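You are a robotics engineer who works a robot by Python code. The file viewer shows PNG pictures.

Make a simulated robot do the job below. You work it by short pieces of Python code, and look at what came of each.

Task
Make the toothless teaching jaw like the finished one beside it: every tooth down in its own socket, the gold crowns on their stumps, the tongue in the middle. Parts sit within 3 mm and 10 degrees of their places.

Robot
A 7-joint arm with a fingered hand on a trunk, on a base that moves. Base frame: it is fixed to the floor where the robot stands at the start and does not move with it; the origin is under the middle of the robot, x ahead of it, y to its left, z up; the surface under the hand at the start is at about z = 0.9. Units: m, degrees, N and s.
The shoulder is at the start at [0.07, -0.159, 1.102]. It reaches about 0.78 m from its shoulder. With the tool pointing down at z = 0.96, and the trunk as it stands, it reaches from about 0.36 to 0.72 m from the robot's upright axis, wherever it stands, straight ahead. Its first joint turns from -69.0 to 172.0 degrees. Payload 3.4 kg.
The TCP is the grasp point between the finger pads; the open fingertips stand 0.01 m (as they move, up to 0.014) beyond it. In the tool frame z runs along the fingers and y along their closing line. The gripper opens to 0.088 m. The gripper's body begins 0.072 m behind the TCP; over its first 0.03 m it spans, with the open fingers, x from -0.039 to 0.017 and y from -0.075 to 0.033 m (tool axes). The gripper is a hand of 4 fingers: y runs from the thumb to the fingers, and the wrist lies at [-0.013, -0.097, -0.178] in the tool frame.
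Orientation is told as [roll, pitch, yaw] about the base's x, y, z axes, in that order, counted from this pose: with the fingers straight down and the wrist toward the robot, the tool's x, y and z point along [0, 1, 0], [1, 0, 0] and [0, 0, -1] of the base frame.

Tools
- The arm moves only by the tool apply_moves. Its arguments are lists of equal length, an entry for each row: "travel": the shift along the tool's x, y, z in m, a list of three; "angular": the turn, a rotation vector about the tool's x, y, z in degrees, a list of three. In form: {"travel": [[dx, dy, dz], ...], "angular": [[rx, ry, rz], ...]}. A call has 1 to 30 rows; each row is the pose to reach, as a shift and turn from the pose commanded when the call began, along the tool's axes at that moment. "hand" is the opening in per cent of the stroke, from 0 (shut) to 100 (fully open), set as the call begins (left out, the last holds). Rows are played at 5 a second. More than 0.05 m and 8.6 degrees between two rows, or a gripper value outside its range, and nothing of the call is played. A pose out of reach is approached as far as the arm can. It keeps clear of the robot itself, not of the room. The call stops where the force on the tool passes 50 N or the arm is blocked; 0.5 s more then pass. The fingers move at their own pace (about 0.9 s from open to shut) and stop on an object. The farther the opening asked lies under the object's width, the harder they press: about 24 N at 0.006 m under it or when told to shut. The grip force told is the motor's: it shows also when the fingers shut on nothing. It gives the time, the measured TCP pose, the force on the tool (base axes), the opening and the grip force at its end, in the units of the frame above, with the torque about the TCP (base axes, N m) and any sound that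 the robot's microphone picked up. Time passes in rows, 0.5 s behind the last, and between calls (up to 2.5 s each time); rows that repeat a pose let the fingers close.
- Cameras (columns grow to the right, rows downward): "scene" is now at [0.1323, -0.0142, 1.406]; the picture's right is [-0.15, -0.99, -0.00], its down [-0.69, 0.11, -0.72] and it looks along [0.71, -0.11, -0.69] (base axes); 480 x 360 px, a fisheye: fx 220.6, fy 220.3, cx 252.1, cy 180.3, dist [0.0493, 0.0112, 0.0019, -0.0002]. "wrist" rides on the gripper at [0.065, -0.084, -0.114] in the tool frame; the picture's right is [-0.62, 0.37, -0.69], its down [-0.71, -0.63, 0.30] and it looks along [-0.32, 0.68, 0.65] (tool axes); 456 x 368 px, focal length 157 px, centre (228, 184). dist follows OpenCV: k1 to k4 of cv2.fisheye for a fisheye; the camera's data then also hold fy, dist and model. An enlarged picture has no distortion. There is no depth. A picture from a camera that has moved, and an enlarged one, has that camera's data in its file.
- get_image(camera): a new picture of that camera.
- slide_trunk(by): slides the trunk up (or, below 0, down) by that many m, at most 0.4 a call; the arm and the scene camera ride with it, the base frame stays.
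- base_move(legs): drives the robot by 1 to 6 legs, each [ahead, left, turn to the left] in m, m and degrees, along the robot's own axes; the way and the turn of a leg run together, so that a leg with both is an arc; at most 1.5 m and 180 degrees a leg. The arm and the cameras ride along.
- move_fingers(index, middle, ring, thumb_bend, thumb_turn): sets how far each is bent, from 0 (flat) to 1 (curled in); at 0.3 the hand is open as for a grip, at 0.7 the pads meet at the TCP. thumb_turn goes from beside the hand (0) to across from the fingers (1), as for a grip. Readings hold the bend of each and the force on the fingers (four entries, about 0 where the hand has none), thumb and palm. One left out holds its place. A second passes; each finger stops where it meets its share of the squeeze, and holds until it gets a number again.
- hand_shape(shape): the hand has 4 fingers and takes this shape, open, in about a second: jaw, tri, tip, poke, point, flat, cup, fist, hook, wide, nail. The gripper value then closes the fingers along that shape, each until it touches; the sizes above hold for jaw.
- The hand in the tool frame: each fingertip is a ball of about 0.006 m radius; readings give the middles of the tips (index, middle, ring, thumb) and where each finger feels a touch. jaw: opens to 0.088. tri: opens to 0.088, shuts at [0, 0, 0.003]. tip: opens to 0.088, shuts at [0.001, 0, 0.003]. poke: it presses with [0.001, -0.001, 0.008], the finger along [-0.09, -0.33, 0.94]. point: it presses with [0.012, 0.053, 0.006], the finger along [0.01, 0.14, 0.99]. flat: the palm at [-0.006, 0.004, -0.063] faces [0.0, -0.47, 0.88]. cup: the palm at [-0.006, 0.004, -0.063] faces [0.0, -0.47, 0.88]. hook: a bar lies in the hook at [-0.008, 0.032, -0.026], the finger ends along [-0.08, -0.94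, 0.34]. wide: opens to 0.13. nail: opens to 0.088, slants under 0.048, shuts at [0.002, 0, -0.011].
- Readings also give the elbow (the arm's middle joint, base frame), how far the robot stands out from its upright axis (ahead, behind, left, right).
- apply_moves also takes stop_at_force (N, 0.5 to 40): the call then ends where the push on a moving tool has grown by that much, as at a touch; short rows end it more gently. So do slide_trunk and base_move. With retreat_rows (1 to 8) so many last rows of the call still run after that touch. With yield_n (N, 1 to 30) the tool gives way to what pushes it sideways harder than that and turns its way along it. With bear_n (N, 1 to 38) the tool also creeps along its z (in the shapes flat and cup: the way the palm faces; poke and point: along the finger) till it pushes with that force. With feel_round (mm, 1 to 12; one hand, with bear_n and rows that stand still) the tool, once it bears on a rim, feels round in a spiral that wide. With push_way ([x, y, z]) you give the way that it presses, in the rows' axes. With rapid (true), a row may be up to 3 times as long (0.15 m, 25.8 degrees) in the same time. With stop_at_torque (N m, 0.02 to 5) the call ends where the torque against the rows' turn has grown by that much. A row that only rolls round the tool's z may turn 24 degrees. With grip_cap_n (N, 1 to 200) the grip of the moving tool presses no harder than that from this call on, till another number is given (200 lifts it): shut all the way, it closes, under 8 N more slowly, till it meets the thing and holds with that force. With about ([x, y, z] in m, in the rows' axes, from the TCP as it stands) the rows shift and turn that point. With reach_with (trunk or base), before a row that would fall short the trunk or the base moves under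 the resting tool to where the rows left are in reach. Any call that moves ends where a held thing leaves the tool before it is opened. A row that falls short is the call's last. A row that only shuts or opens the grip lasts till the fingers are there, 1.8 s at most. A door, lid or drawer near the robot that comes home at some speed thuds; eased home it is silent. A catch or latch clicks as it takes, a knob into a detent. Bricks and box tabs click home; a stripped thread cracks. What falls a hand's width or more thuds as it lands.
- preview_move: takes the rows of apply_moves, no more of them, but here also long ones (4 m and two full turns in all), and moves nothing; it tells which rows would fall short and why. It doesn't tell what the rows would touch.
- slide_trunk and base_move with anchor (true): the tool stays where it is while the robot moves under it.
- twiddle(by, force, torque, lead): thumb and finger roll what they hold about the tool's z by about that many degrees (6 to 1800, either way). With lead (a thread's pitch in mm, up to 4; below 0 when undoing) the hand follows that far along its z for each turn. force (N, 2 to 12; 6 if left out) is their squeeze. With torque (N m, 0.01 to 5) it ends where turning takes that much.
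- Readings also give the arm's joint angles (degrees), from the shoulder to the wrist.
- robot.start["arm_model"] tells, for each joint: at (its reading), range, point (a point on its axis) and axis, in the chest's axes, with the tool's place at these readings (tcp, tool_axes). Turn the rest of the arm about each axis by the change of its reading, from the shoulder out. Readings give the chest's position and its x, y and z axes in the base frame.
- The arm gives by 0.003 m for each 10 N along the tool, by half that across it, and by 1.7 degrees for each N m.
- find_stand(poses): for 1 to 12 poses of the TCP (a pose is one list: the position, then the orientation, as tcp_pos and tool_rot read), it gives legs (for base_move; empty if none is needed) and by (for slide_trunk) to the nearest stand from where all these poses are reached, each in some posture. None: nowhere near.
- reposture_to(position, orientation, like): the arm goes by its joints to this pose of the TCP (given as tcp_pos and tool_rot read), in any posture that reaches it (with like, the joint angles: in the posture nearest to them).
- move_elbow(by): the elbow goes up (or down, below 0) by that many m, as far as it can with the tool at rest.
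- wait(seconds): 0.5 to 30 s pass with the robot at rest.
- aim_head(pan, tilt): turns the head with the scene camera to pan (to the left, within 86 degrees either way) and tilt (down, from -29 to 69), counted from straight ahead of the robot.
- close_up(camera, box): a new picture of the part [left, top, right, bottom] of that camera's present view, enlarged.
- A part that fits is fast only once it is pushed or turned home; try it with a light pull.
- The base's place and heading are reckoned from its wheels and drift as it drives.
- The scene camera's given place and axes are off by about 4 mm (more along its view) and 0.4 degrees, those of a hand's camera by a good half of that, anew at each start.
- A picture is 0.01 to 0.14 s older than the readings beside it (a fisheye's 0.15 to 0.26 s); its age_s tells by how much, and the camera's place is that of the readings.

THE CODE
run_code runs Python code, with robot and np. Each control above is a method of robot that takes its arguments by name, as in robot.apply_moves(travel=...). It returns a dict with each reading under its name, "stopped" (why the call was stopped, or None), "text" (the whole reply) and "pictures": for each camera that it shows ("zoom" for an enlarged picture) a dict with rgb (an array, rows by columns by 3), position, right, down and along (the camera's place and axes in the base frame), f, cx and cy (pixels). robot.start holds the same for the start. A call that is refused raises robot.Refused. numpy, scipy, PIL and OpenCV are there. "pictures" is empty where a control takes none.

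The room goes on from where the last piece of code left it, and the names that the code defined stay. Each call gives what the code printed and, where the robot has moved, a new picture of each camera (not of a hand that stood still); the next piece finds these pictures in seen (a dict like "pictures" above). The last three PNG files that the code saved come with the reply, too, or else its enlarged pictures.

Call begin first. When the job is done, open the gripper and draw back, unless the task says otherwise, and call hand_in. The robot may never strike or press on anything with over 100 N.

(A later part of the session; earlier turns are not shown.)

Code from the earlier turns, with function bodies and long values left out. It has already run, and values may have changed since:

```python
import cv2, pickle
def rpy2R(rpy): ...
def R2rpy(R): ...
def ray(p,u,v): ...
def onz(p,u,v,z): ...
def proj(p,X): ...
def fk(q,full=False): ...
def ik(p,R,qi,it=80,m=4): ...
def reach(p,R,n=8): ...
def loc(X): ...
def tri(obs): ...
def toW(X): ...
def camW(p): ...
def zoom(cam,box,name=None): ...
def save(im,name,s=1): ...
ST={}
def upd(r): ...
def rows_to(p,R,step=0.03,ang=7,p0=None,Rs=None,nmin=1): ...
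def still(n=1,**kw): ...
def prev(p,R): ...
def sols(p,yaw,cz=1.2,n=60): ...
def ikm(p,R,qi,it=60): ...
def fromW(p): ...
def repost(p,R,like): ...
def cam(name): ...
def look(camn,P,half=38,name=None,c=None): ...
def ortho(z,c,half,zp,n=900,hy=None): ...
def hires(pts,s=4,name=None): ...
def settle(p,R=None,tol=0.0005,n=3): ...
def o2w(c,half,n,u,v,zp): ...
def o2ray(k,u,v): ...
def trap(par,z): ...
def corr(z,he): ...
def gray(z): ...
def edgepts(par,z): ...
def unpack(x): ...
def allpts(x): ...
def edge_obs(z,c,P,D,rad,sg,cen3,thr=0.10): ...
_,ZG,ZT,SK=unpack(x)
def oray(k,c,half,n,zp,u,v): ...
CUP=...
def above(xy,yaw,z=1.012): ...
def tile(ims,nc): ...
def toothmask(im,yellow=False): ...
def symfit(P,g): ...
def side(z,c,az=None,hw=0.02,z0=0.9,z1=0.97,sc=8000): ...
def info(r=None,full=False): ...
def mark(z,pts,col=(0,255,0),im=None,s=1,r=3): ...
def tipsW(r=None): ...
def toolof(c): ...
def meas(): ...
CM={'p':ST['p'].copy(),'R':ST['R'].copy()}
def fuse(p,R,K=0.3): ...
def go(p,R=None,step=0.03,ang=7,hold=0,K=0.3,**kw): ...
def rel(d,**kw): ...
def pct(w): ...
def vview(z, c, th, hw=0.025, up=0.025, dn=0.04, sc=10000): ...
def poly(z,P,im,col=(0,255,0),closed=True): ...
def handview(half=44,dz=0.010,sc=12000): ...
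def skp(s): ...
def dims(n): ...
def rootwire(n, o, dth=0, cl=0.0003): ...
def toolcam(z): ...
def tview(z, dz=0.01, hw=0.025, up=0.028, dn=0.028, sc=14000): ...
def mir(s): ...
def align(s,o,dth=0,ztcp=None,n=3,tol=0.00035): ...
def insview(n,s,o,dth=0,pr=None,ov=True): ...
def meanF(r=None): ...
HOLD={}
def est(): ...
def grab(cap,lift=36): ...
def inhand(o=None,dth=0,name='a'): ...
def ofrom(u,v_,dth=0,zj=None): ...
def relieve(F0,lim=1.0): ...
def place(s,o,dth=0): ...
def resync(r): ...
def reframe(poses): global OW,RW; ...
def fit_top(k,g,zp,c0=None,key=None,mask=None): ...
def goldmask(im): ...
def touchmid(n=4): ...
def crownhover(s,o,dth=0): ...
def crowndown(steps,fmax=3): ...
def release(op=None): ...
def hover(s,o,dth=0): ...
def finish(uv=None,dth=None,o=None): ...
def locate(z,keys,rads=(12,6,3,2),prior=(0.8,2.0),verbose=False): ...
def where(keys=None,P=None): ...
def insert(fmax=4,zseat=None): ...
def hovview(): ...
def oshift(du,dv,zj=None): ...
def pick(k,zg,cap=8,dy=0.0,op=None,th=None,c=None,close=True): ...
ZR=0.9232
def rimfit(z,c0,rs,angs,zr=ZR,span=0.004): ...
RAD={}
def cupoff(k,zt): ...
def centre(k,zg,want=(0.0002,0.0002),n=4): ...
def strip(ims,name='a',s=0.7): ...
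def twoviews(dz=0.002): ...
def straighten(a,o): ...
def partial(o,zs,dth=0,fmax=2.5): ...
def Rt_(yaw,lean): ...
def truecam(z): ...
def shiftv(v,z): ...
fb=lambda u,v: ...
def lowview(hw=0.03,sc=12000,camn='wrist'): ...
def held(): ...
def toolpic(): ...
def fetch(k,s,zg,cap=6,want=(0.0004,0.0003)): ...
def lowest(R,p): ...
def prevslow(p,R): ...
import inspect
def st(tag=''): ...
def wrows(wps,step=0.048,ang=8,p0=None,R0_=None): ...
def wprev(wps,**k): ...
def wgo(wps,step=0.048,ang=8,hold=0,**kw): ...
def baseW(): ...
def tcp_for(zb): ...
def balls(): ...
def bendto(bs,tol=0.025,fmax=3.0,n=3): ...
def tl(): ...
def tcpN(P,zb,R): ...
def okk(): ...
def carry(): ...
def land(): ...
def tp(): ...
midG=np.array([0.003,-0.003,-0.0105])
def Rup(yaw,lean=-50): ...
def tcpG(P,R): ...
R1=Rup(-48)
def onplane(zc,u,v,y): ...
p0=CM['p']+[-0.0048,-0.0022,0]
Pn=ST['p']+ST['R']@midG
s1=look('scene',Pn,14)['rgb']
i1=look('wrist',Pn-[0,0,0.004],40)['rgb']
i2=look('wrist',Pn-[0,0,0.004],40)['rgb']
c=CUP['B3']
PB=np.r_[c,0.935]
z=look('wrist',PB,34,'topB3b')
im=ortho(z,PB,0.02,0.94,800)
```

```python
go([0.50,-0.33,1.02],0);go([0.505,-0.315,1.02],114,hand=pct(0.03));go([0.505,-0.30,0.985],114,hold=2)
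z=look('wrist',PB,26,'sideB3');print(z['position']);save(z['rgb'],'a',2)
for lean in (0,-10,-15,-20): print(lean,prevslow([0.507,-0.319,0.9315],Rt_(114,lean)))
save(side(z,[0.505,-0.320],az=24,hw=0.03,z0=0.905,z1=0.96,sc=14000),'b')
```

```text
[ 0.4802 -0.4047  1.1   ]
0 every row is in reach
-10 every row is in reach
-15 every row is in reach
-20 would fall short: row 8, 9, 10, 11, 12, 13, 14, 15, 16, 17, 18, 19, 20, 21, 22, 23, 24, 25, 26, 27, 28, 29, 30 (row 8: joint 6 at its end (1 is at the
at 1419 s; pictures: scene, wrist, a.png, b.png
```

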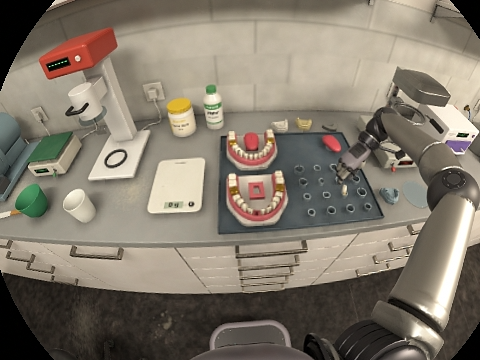

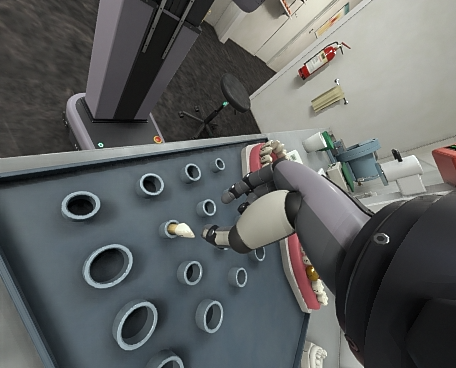

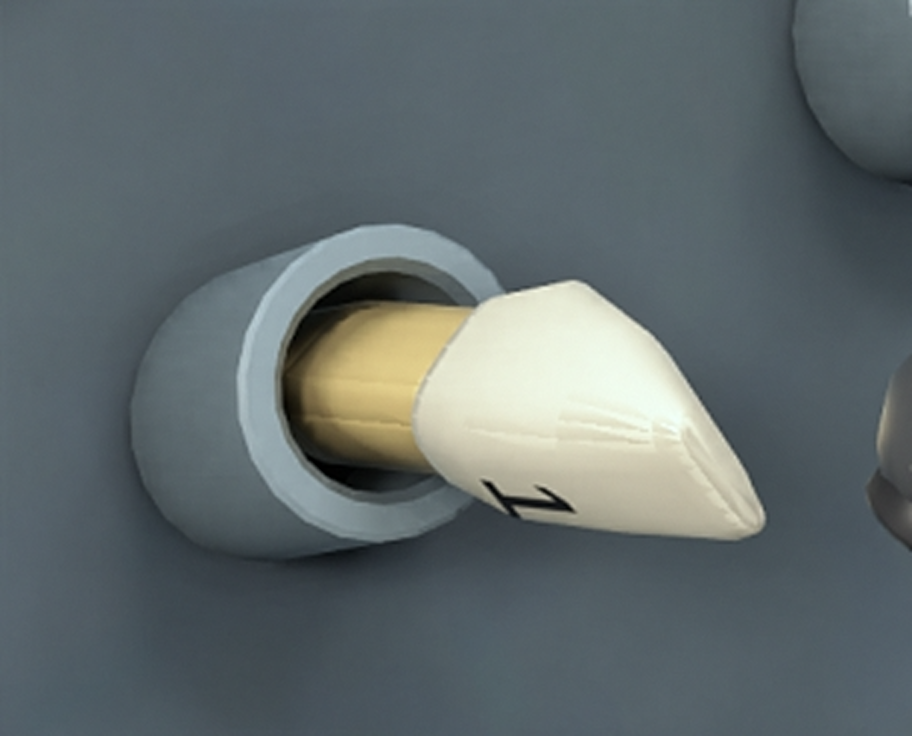

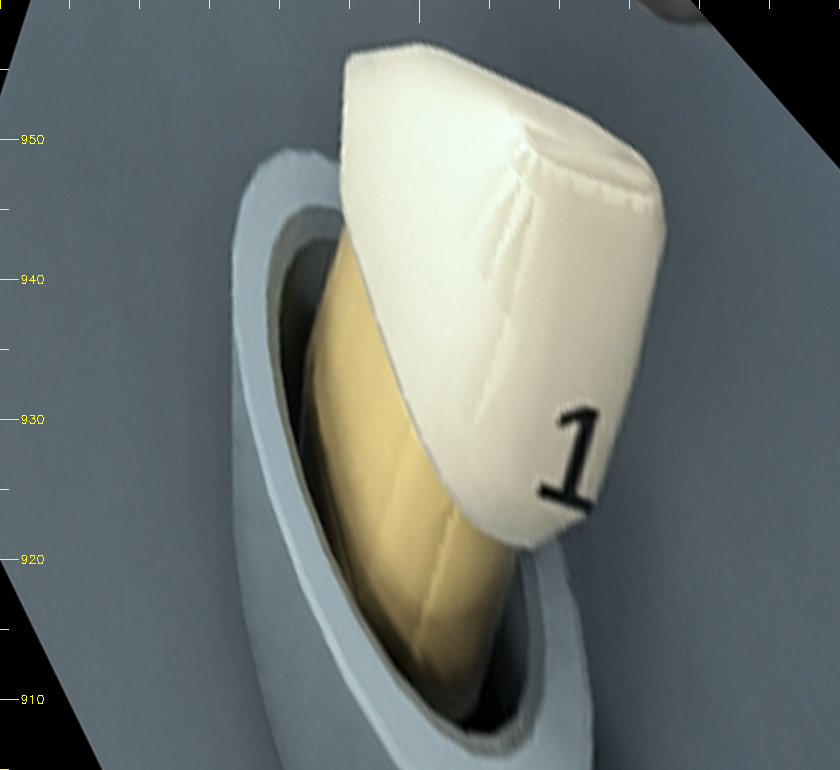

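```python
Rg=Rt_(114,-15);G=np.array([0.5079,-0.3184,0.9312]);tg=G-Rg@[0.0004,0.0005,0]
still(2,hand=pct(0.03))
go(tg-Rg[:,2]*0.04,Rg,step=0.01,ang=4,hold=2,K=0.5);go(tg-Rg[:,2]*0.008,Rg,step=0.006,hold=3,stop_at_force=2.5,K=0.5);info()
def neckview(o=(0.0004,0,0.0127)):
    z=look('wrist',ST['p']+ST['R']@[0,0,0.005],46);v=tview(z,0.004,0.024,0.028,0.028,14000);im=v['rgb'].copy();o=np.array(o)
    W=rootwire(1,o);poly(v,W,im);poly(v,W-[0,0,0.0115],im,(255,0,0))
    for w in W: a,b=proj(v,np.array([w,w-[0,0,0.0115]]));cv2.line(im,tuple(a.astype(int)),tuple(b.astype(int)),(0,255,0),1)
    pt,Rt=toolof(z);A=np.radians(np.arange(0,360,10));C=np.c_[CUP['B3'][0]+0.0099*np.cos(A),CUP['B3'][1]+0.0099*np.sin(A),0*A+ZR];poly(v,(C-pt)@Rt,im,(0,255,255));HOLD['v']=v
    return im
i1=neckview((0.0004,0,0.0207))
if not ST['r']['stopped']:
    go(tg,Rg,step=0.003,hold=3,stop_at_force=2,K=0);info();print((est()-tg)*1e3)
save(np.hstack([i1,neckview()]),'a')
```

```text
p [ 509.3 -318.3  940.4] rpy [ 15.    0.4 113.6] F [0.2 1.1 0. ] w 0.0299 gf 0.0 stop None
    ['mean force: [-0.14, 0.21, 0.24]']
  off by [0.9 0.5 9.2]
p [ 509.4 -318.2  940.3] rpy [ 15.    0.4 113.6] F [-0.4  0.1  1. ] w 0.0299 gf 0.0 stop None
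    ['out of reach, approached as far as the arm can: row 1 (row 1: joint 6 at its end (1 is at the shoulder); short by 0.004 m and 1.0 degrees)']
p [ 509.4 -318.2  940.3] rpy [ 15.    0.4 113.6] F [-0.4  0.1  1. ] w 0.0299 gf 0.0 stop None
    ['out of reach, approached as far as the arm can: row 1 (row 1: joint 6 at its end (1 is at the shoulder); short by 0.004 m and 1.0 degrees)']
[0.6659 0.962  9.5043]
at 1423 s; pictures: scene, wrist, a.png
```

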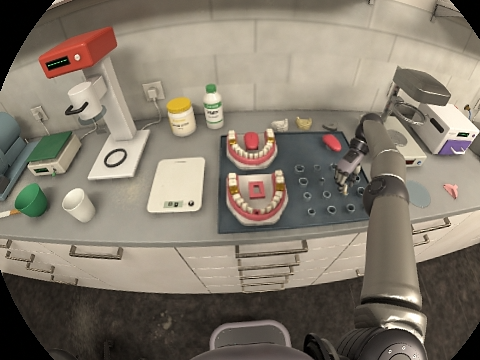

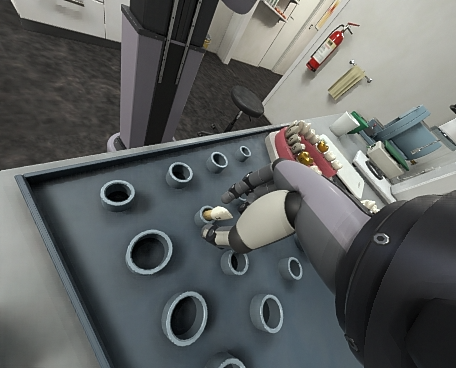

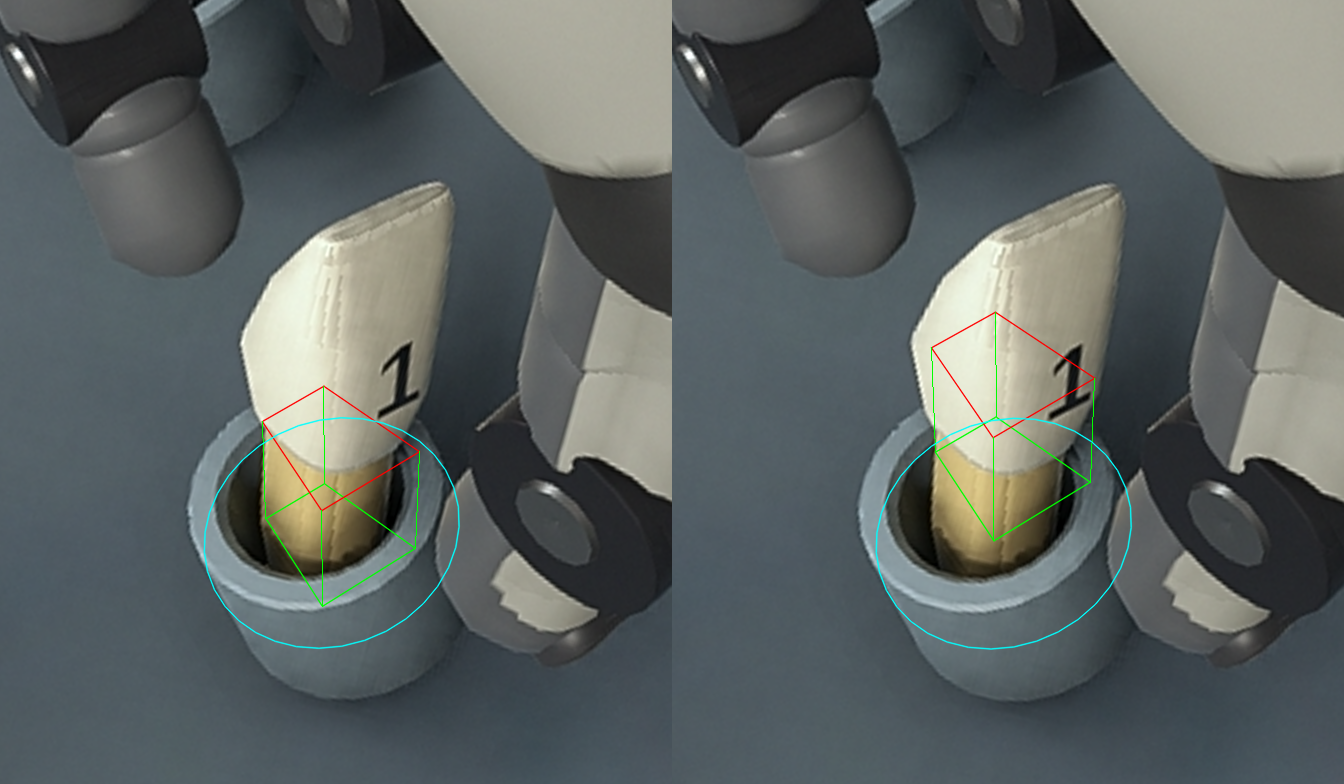

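```python
info(full=True);resync(ST['r'])
go(CM['p']-Rg[:,2]*0.035,step=0.008,hold=1)
r=upd(robot.slide_trunk(by=0.05));resync(r)
go(tg-Rg[:,2]*0.04,Rg,step=0.015,hold=2);info(full=True)
for lean in (-12,-15,-18,-20):
    R_=Rt_(114,lean);print(lean,wprev([(tg-R_[:,2]*0.03,R_),(tg+R_[:,2]*0.003,R_)],step=0.003,ang=1))
```

```text
p [ 509.4 -318.2  940.3] rpy [ 15.    0.4 113.6] F [-0.4  0.1  1. ] w 0.0299 gf 0.0 stop None
    ['out of reach, approached as far as the arm can: row 1 (row 1: joint 6 at its end (1 is at the shoulder); short by 0.004 m and 1.0 degrees)']
   q [92.4, 29.4, 39.1, 14.8, -21.7, -115.1, -124.9] tips [-0.0003, 0.0202, 0.0022] [-0.0001, -0.0224, 0.0018] ff [0.0, 0.1, 0.1, 0.0, 0.1, 0.0] trunk 0.069
  off by [ -5.9   0.2 -13.3]
p [ 511.7 -314.3  960.8] rpy [ 14.6   0.5 113.6] F [ 0.1  0.2 -1.1] w 0.0299 gf 0.1 stop None
    ['out of reach, approached as far as the arm can: row 4 (row 4: joint 6 at its end (1 is at the shoulder); short by 0.008 m and 0.0 degrees)']
  off by [-6.2 -0.5 32.5]
p [ 511.7 -315.  1002.2] rpy [ 14.5   0.5 113.6] F [-0.9 -0.5  0.6] w 0.0299 gf 0.1 stop None
    ['out of reach, approached as far as the arm can: row 1 (row 1: joint 6 at its end (1 is at the shoulder); short by 0.005 m and 0.0 degrees)']
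p [ 511.7 -315.  1002.2] rpy [ 14.5   0.5 113.6] F [-0.9 -0.5  0.6] w 0.0299 gf 0.1 stop None
    ['out of reach, approached as far as the arm can: row 1 (row 1: joint 6 at its end (1 is at the shoulder); short by 0.005 m and 0.0 degrees)']
   q [93.3, 28.0, 30.9, 14.3, -13.8, -114.9, -125.5] tips [-0.0003, 0.0202, 0.0022] [-0.0001, -0.0224, 0.0018] ff [0.0, 0.0, 0.0, 0.0, 0.1, 0.1] trunk 0.009
-12 (26, 'would fall short: row 14, 15, 16, 17, 20, 21, 23, 25 (row 14: the arm is stretched; short by 0.004 m and 0.0 degrees; the last pose is in reach with the trunk moved by -0.05 m; with reach_with the robot looks for a place from whic')
-15 (26, 'would fall short: row 6, 7, 8, 9, 10, 11, 12, 13, 14, 15, 16, 17, 18, 19, 20, 21, 22, 23, 24, 25, 26 (row 6: joint 6 at its end (1 is at the shoulder); short by 0.004 m and 0.0 degrees; the last pose is in reach with the trunk mov')
-18 (26, 'would fall short: row 3, 4, 5, 6, 7, 8, 9, 10, 11, 12, 13, 14, 15, 16, 17, 18, 19, 20, 21, 22, 23, 24, 25, 26 (row 3: joint 6 at its end (1 is at the shoulder); short by 0.003 m and 0.0 degrees; no clear posture reaches the last p')
-20 (26, 'would fall short: row 3, 4, 5, 6, 7, 8, 9, 10, 11, 12, 13, 14, 15, 16, 17, 18, 19, 20, 21, 22, 23, 24, 25, 26 (row 3: joint 6 at its end (1 is at the shoulder); short by 0.004 m and 1.0 degrees; no clear posture reaches the last p')
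at 1427 s; pictures: scene, wrist
```

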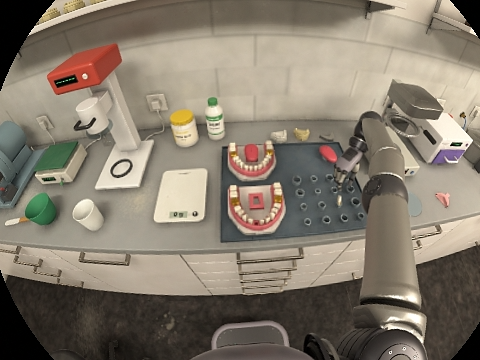

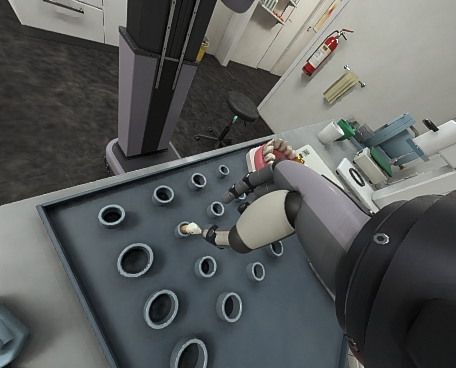

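```python
go([0.49,-0.31,1.09],100)
resync(robot.slide_trunk(by=-0.06));resync(robot.base_move(legs=[[0.045,0,0]]));print(toW(ST['r']['chest position']))
reframe([([0.53,-0.05,1.03],75),([0.55,-0.07,1.03],45),([0.53,-0.08,1.03],10)])
print(wprev([([0.445,-0.038,1.03],-9.4),([0.445,-0.038,0.955],-9.4)],step=0.01,ang=4))
go([0.445,-0.038,1.02],-9.4,hold=1);info(full=True);print(toW(ST['r']['elbow']))
go([0.50,-0.31,1.03],100)
for lean in (-15,-18,-20):
    R_=Rt_(114,lean);print(lean,wprev([(tg-R_[:,2]*0.04,R_),(tg+R_[:,2]*0.003,R_)],step=0.005,ang=2))
```

```text
[0.0498 0.0082 1.1466]
(58, 0.03) [0.1 0.2 0.3] -0.01
(62, 0.24) [0.3 0.5 0.2] 0.06
(66, 0.13) [-0.6  0.2 -0.2] 0.01
shift [-0.   0.3  0. ] 0.02
(18, 'every row is in reach')
p [ 443.8  -38.1 1019. ] rpy [-0.2  0.  -9.4] F [ 0.6  0.5 -0.1] w 0.0299 gf 0.1 stop None
   q [151.9, 27.5, 43.7, 138.1, -97.8, -57.3, 111.6] tips [-0.0003, 0.0202, 0.0022] [-0.0001, -0.0224, 0.0018] ff [0.0, 0.0, 0.0, 0.0, 0.0, 0.0] trunk 0.07
[ 0.2615 -0.2576  1.3641]
-15 (22, 'every row is in reach')
-18 (22, 'every row is in reach')
-20 (22, 'every row is in reach')
at 1445 s; pictures: scene, wrist, 2387_zoom.png, 2390_zoom.png, 2393_zoom.png
```

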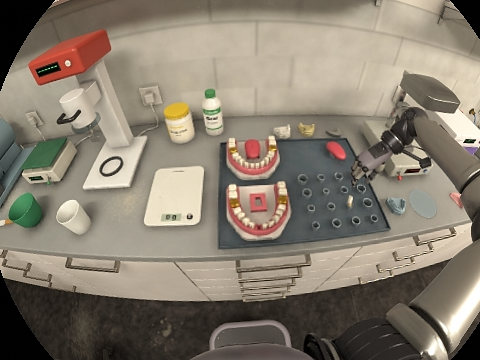

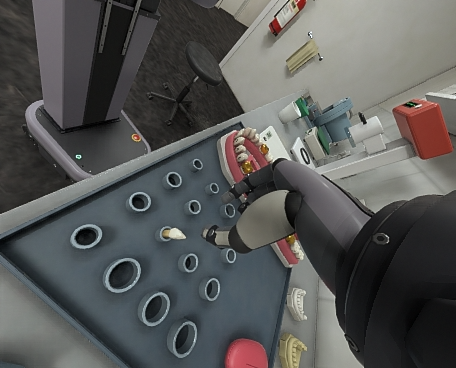

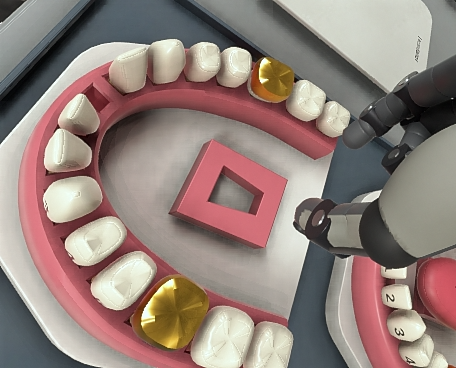

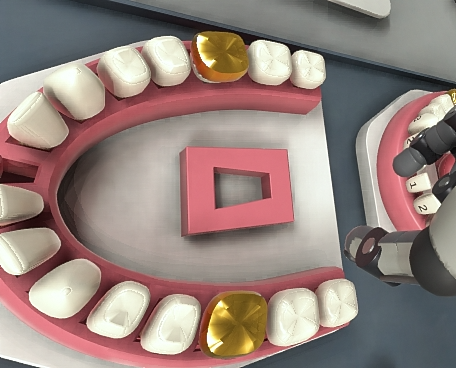

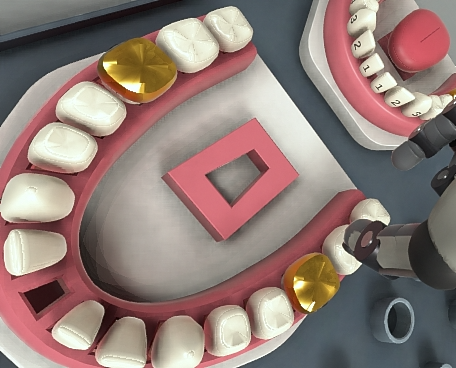

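```python
Rg=Rt_(114,-18);dG=np.array([0.0040,0.0018,0]);
def cupseen():
    z=look('wrist',ST['p']+ST['R']@[0,0,0.012],42);pt,Rt=toolof(z);zt=(pt[2]+ST['p'][2])/2;zr=pt[2]-(zt-ZR)
    best=None
    for c0 in ([0,0],):
        sc,c,r=rimfit(z,CUP['B3']+c0,[RAD['B3']-0.0001,RAD['B3'],RAD['B3']+0.0001],114+np.arange(35,185,4),zr)
    return np.r_[c,zr]-pt,zt,sc,Rt
tg=np.r_[CUP['B3'],0.9312]+dG-Rg@[0.0004,0.0005,0]
go(tg-Rg[:,2]*0.045,Rg,step=0.015,ang=5,hold=2,K=0.5);go(tg-Rg[:,2]*0.008,Rg,step=0.006,hold=3,stop_at_force=2.5,K=0.5);info(full=True)
d,zt,sc,Rt=cupseen();print('cup rel',(d*1e3).round(1),'expected',((np.r_[CUP['B3'],ZR]-(tg-Rg[:,2]*0.008))*1e3).round(1),zt,sc)
save(neckview((0.0004,0,0.0207)),'a',1.3);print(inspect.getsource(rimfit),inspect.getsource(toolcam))
```

```text
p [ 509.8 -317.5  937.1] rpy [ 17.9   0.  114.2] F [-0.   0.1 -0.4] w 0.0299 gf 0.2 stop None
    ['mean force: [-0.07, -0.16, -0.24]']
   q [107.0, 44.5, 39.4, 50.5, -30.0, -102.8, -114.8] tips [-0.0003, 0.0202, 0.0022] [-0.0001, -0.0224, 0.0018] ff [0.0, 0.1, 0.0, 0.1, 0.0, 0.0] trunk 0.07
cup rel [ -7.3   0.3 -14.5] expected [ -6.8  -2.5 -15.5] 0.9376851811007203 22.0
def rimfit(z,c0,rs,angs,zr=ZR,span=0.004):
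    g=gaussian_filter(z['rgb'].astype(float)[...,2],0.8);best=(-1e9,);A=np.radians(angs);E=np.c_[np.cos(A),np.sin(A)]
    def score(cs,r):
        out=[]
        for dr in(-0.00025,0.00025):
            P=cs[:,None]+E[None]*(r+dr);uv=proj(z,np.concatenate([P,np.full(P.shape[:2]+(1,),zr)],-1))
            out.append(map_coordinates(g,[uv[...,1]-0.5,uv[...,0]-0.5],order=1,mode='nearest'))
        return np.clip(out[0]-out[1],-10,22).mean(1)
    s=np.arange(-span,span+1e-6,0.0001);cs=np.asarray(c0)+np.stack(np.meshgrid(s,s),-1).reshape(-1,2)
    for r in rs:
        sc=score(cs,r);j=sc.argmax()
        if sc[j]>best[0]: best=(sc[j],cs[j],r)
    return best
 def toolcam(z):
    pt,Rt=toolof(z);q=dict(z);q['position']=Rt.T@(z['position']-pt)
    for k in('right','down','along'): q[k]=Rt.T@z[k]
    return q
at 1450 s; pictures: scene, wrist, a.png
```

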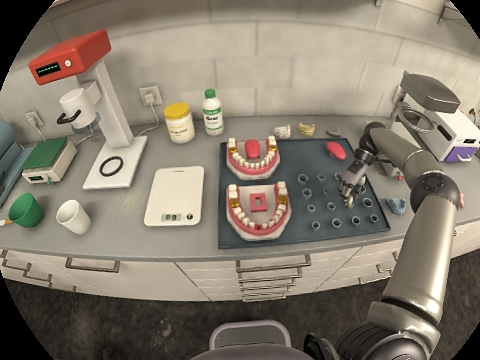

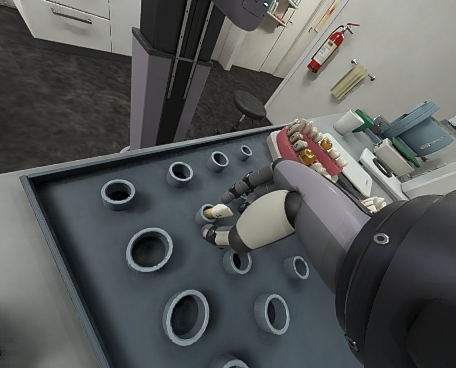

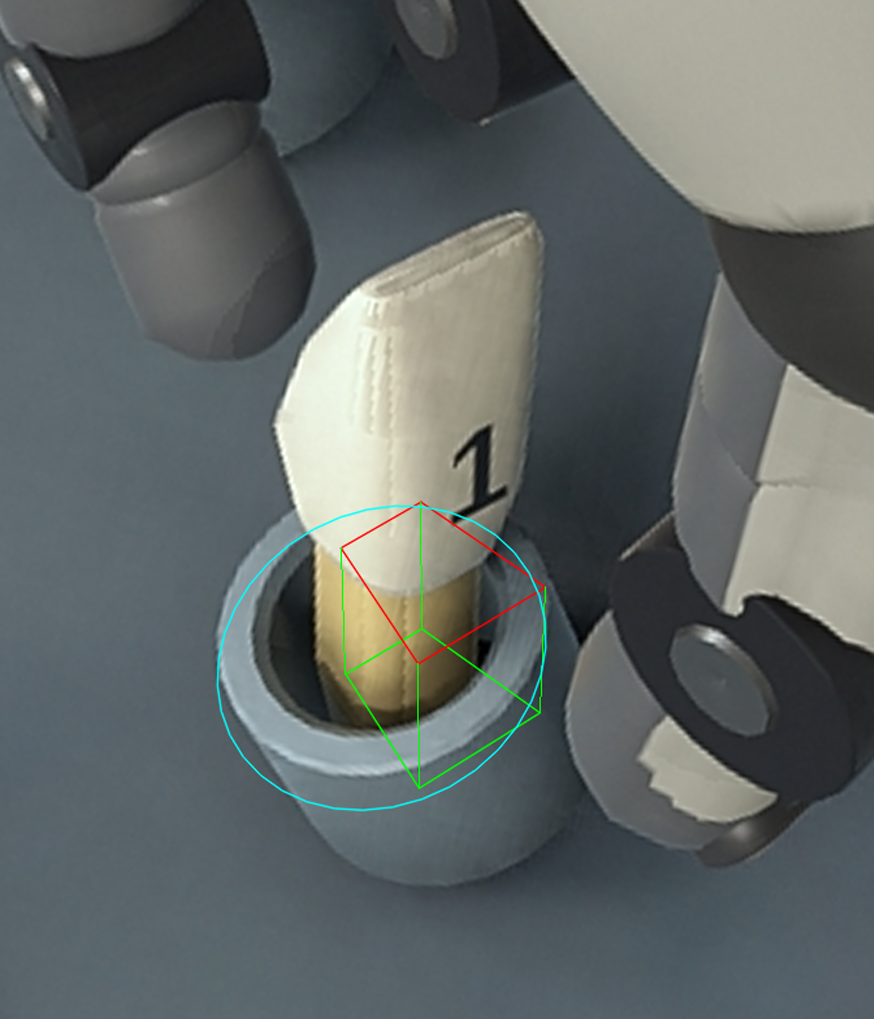

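```python
want=np.r_[CUP['B3'],ZR]-tg
for i in range(3):
    d,zt,sc,Rt=cupseen();e=d-want;print('err',(e*1e3).round(1),'zt %.4f'%zt,round(sc,1))
    if i and np.abs(e).max()<0.0006: break
    if i==0: go(CM['p']+[e[0]+0.0025*0.9,e[1]+0.0025*0.4,0],K=0,hold=1);go(CM['p']+[-0.0025*0.9,-0.0025*0.4,e[2]],step=0.003,K=0,hold=3,stop_at_force=2)
    else: go(CM['p']+e*0.75,K=0,hold=3,stop_at_force=2)
    if ST['r']['stopped']: info();break
d,zt,sc,Rt=cupseen();print('err',((d-want)*1e3).round(1));save(neckview(),'a',1.3)
```

```text
err [-2.7  1.8 -6.6] zt 0.9377 22.0
err [ 0.3 -0.6 -0.8] zt 0.9319 22.0
err [-0.8  0.  -1. ] zt 0.9320 22.0
err [-0.5 -0.9  1.3]
at 1454 s; pictures: scene, wrist, a.png
```

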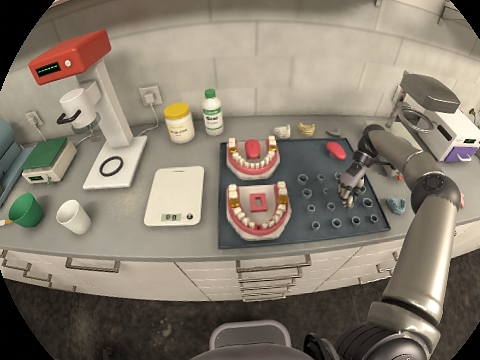

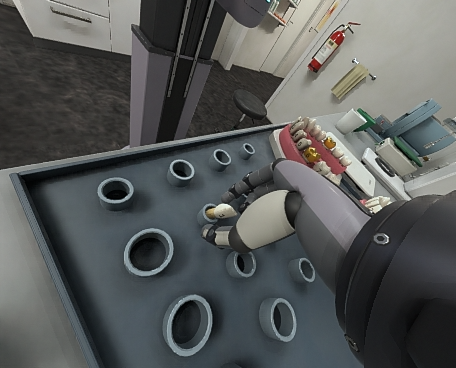

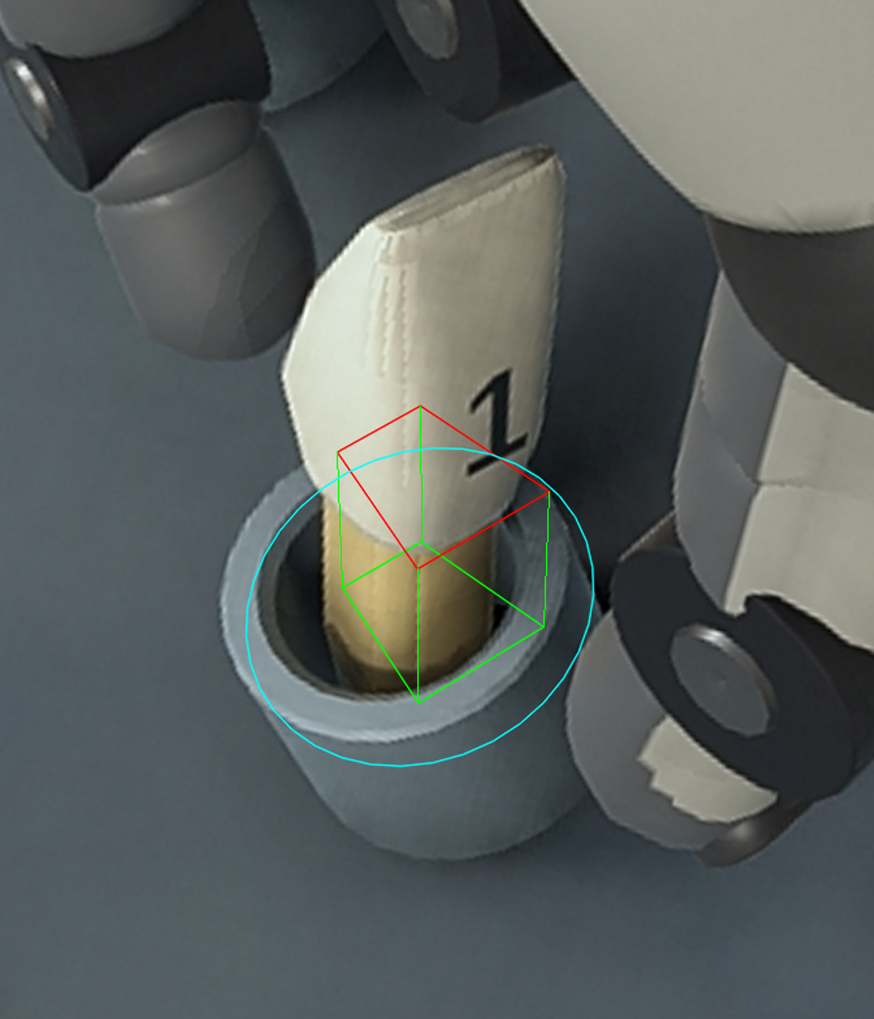

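```python
go(CM['p']+CM['R']@[0.0011,0,-0.0003],K=0,hold=3);ims=[neckview()]
still(10,hand=0,grip_cap_n=3.5);tl();print(meanF().round(1));ims.append(neckview())
upd(robot.wait(seconds=4));tl();ims.append(neckview())
save(np.hstack(ims),'a',0.92)
```

```text
t 1457.6 w 0.006 gf 3.5 ff 5.0 3.9 touch [-0.0006, 0.006, 0.0035] [-0.0002, -0.0079, 0.0023] tips [0.0014, 0.0084, 0.0035] [0.0003, -0.0116, 0.0033] None
[-0.   0.1  1.8]
t 1461.6 w 0.0063 gf 3.7 ff 5.8 3.9 touch [0.0003, 0.0064, 0.0053] [0.0011, -0.0068, 0.0017] tips [0.0012, 0.0084, 0.0038] [0.001, -0.0119, 0.002] None
at 1462 s; pictures: scene, wrist, a.png
```

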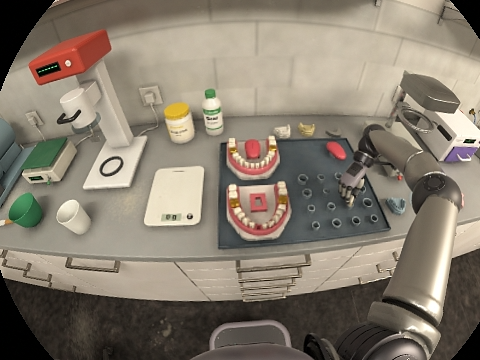

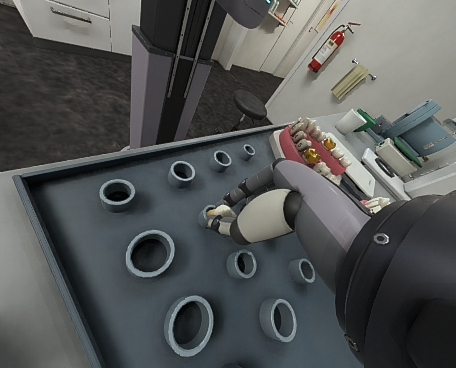

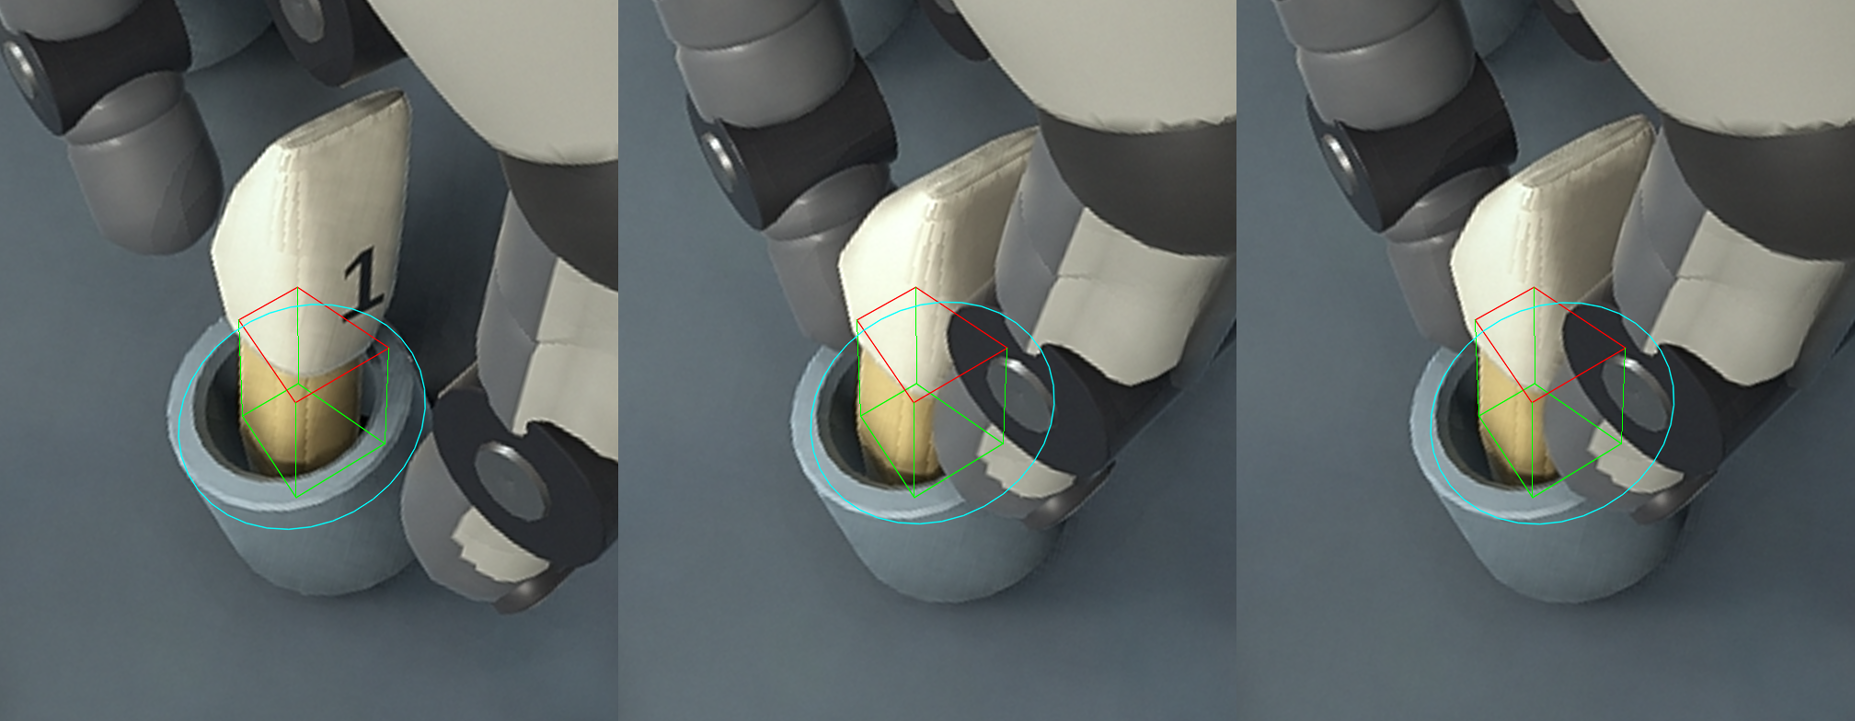

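```python
go(CM['p']-CM['R'][:,2]*0.005,step=0.0015,K=0,hold=2);tl();print(meanF().round(1));ims=[neckview()]
for i in range(2):
    upd(robot.wait(seconds=5));tl();ims.append(neckview())
save(np.hstack(ims),'a',0.92)
```

```text
t 1462.9 w 0.0062 gf 3.3 ff 2.8 2.7 touch [0.0015, 0.0049, 0.0014] [0.0004, -0.0069, 0.0014] tips [0.0012, 0.0084, 0.0038] [0.001, -0.0119, 0.002] None
[-0.3 -0.4  0.1]
t 1467.9 w 0.0061 gf 3.0 ff 2.6 2.5 touch [0.0007, 0.005, 0.0019] [0.0009, -0.007, 0.0018] tips [0.0012, 0.0084, 0.0038] [0.001, -0.0119, 0.002] None
t 1472.9 w 0.0061 gf 2.8 ff 2.6 2.4 touch [0.001, 0.0043, 0.0027] [0.0013, -0.0067, 0.0003] tips [0.0012, 0.0084, 0.0038] [0.001, -0.0119, 0.002] None
at 1473 s; pictures: scene, wrist, a.png
```

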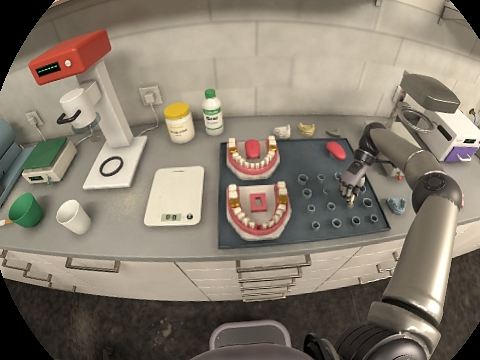

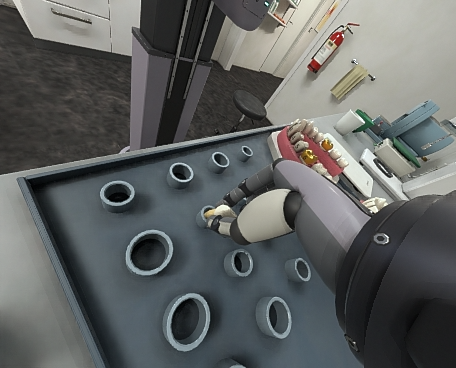

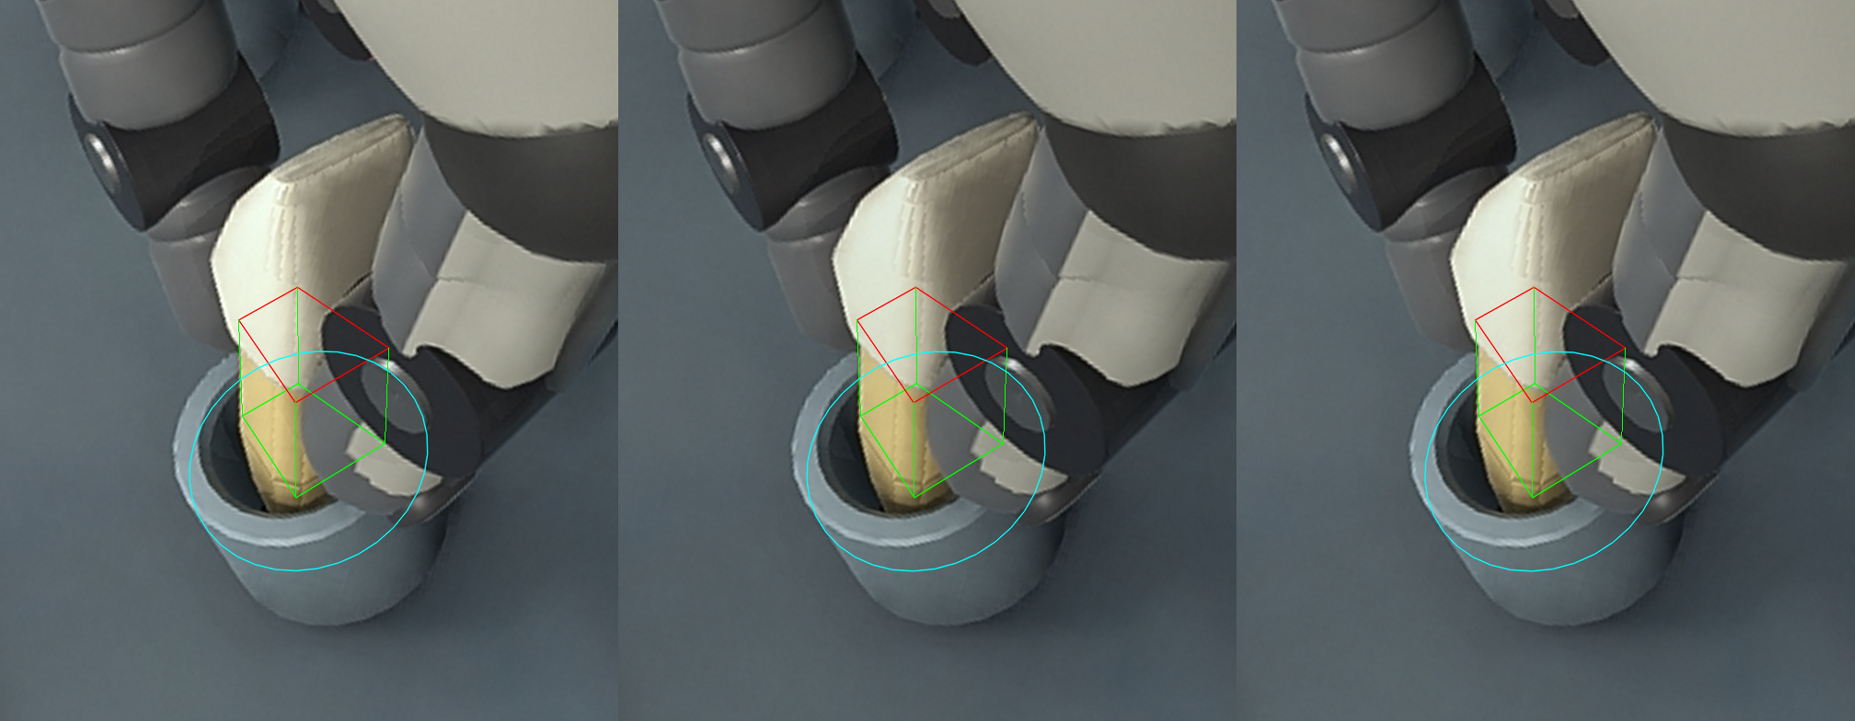

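```python
HOLD.clear();HOLD.update(k='B3',n=1)
go(CM['p']-CM['R'][:,2]*0.018,step=0.005,K=0);go([0.515,-0.305,0.985],Rt_(105,0),step=0.012,ang=5);tl()
if held():
    go([0.50,-0.2,1.025],45,step=0.025,ang=6);tl()
if held():
    hover('L1',[0.0008,-0.001,0.0115]);tl();save(HOLD['ims'][0],'a',1.5)
```

```text
t 1475.8 w 0.0061 gf 2.7 ff 2.5 2.5 touch [0.001, 0.0052, 0.0025] [0.0014, -0.0065, 0.0012] tips [0.0012, 0.0084, 0.0038] [0.001, -0.0119, 0.002] None
t 1478.6 w 0.0061 gf 3.1 ff 2.4 2.5 touch [0.0012, 0.0052, 0.0024] [0.0011, -0.0068, 0.0011] tips [0.0012, 0.0084, 0.0038] [0.001, -0.0119, 0.002] None
  align (70, 0.23) err [-3.72  2.16  0.38] yaw 0.1 z 1011.6 rp [-0.1  0.2]
  align (70, 0.25) err [-0.34 -0.22 -0.31] yaw 0.2 z 1012.3 rp [-0.1  0.4]
  align (65, 0.27) err [-0.28 -0.03 -1.07] yaw 0.1 z 976.5 rp [-0.1  0.3]
  align (63, 0.22) err [ 0.24 -0.22  0.12] yaw 0.1 z 975.3 rp [-0.1  0.3]
model corners [[298.0, 471.0], [397.0, 410.0], [300.0, 343.0], [237.0, 379.0]] tip [303. 516.]
t 1486.6 w 0.0067 gf 2.5 ff 2.8 2.6 touch [0.0016, 0.0037, 0.0021] [0.001, -0.0065, 0.0011] tips [0.0016, 0.0083, 0.0029] [0.0, -0.011, 0.0042] None
at 1487 s; pictures: scene, wrist, a.png
```

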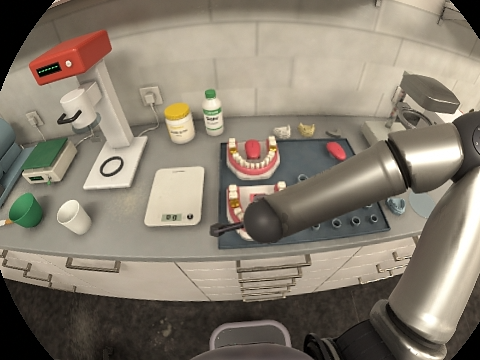

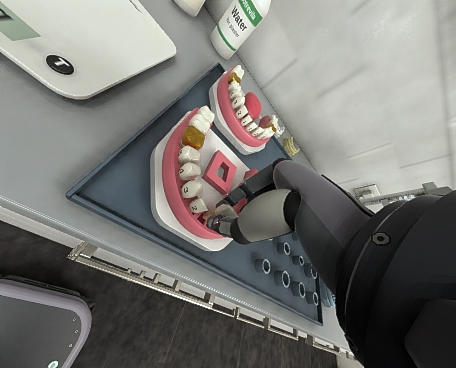

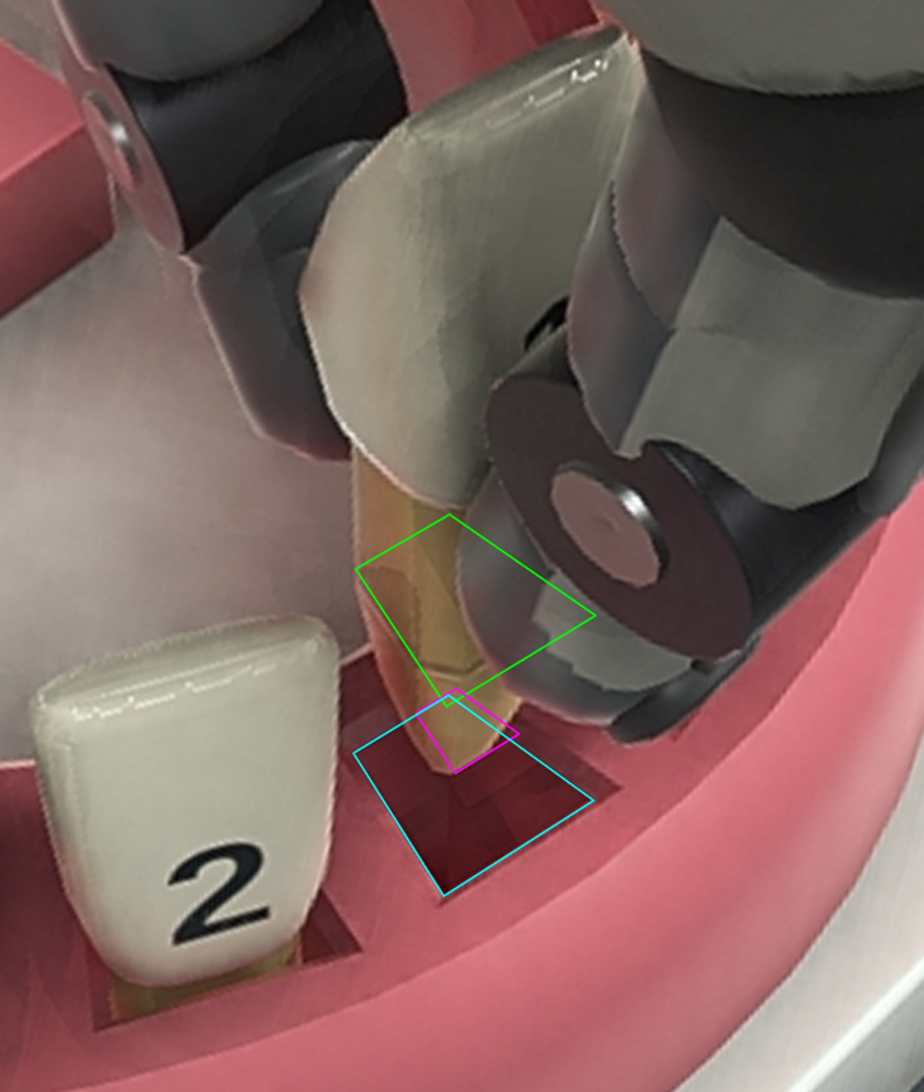

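```python
o=oshift(-6,-9,0.0106);print(o*1e3);HOLD['o']=o
partial(o,[0.966,0.962,0.959,0.957]);tl()
```

```text
[ 1.0836 -0.6642 10.6   ]
  align (63, 0.23) err [-0.14 -0.45 -2.81] yaw 0.1 z 975.3 rp [-0.1  0.3]
  align (60, 0.25) err [-0.43  0.73  0.35] yaw -0.3 z 972.2 rp [-0.   0.3]
  align (61, 0.24) err [-0.12  0.19 -0.42] yaw 0.0 z 972.9 rp [0.  0.5]
  z 965.9 xy [-0.4  0.1] F [-0.1 -0.4  0.2] (51, 0.41) 
  z 963.6 xy [-1.   0.7] F [ 0.9 -0.3  0.3] (46, 0.32) 
  z 956.2 xy [ 2.2 -0.1] F [ 0.2 -0.6  0.6] (46, 0.47) 
  z 956.2 xy [ 2.3 -0.2] F [ 0.6 -0.4  0.3] (46, 0.48) 
t 1494.4 w 0.0067 gf 3.2 ff 3.0 2.6 touch [0.0012, 0.0054, 0.0015] [0.0019, -0.0064, 0.0011] tips [0.0016, 0.0083, 0.0029] [0.0, -0.011, 0.0042] None
at 1494 s; pictures: scene, wrist, a.png
```

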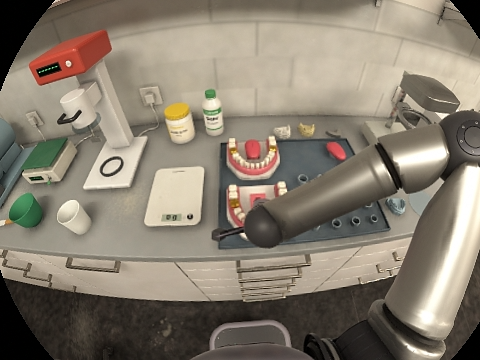

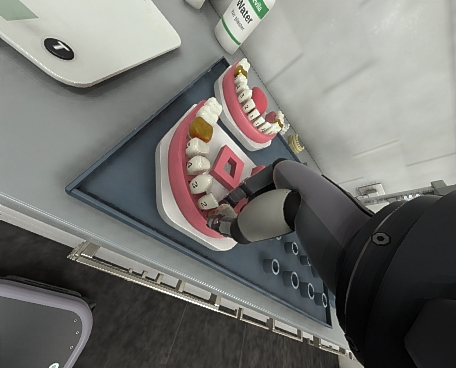

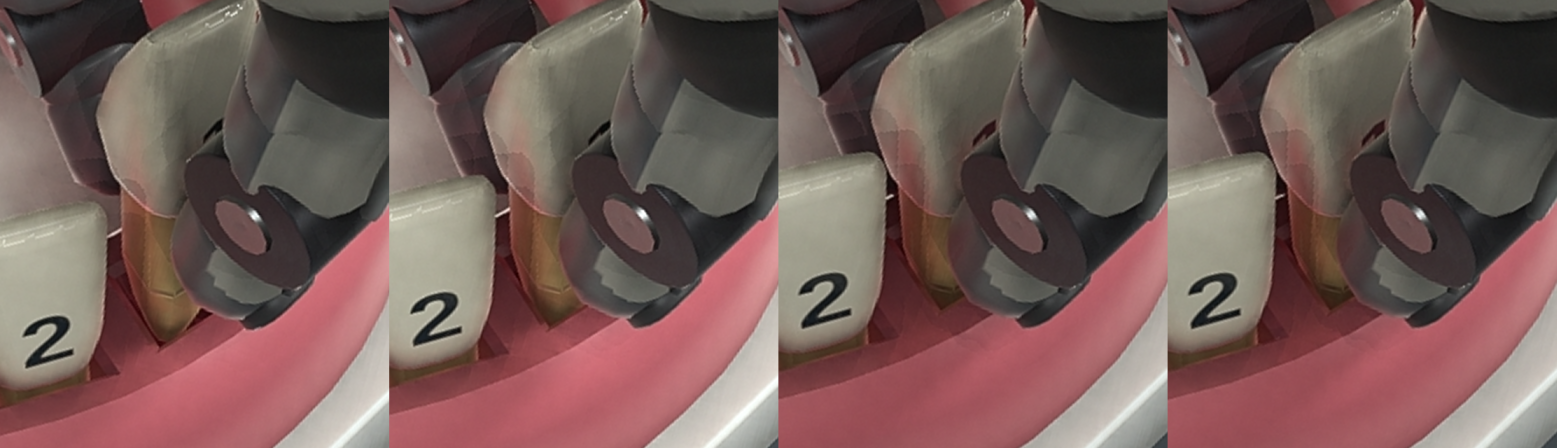

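```python
print(CM['p'],ST['p'],est())
rel([0,0,-1.5],step=0.0015,hold=4,stop_at_force=2.5);print(meanF().round(1),ST['r']['stopped']);i1=insview(0,0,0,ov=False)
if not ST['r']['stopped'] and meanF()[2]<2: rel([0,0,-1.5],step=0.0015,hold=4,stop_at_force=2.5);print(meanF().round(1),ST['r']['stopped'])
tl();print(est());strip([i1,insview(0,0,0,ov=False)],s=1.3)
```

```text
[ 0.4417 -0.0372  0.9581] [ 0.4441 -0.0365  0.9594] [ 0.4438 -0.0367  0.9584]
[ 1.  -0.8  1. ] None
[ 1.4 -1.1  1.4] None
t 1496.8 w 0.0069 gf 3.2 ff 3.5 2.0 touch [0.0009, 0.0053, 0.0025] [0.0012, -0.004, 0.0006] tips [0.001, 0.0087, 0.0023] [-0.0002, -0.0098, 0.002] None
[ 0.4424 -0.0363  0.9554]
at 1497 s; pictures: scene, wrist, a.png
```

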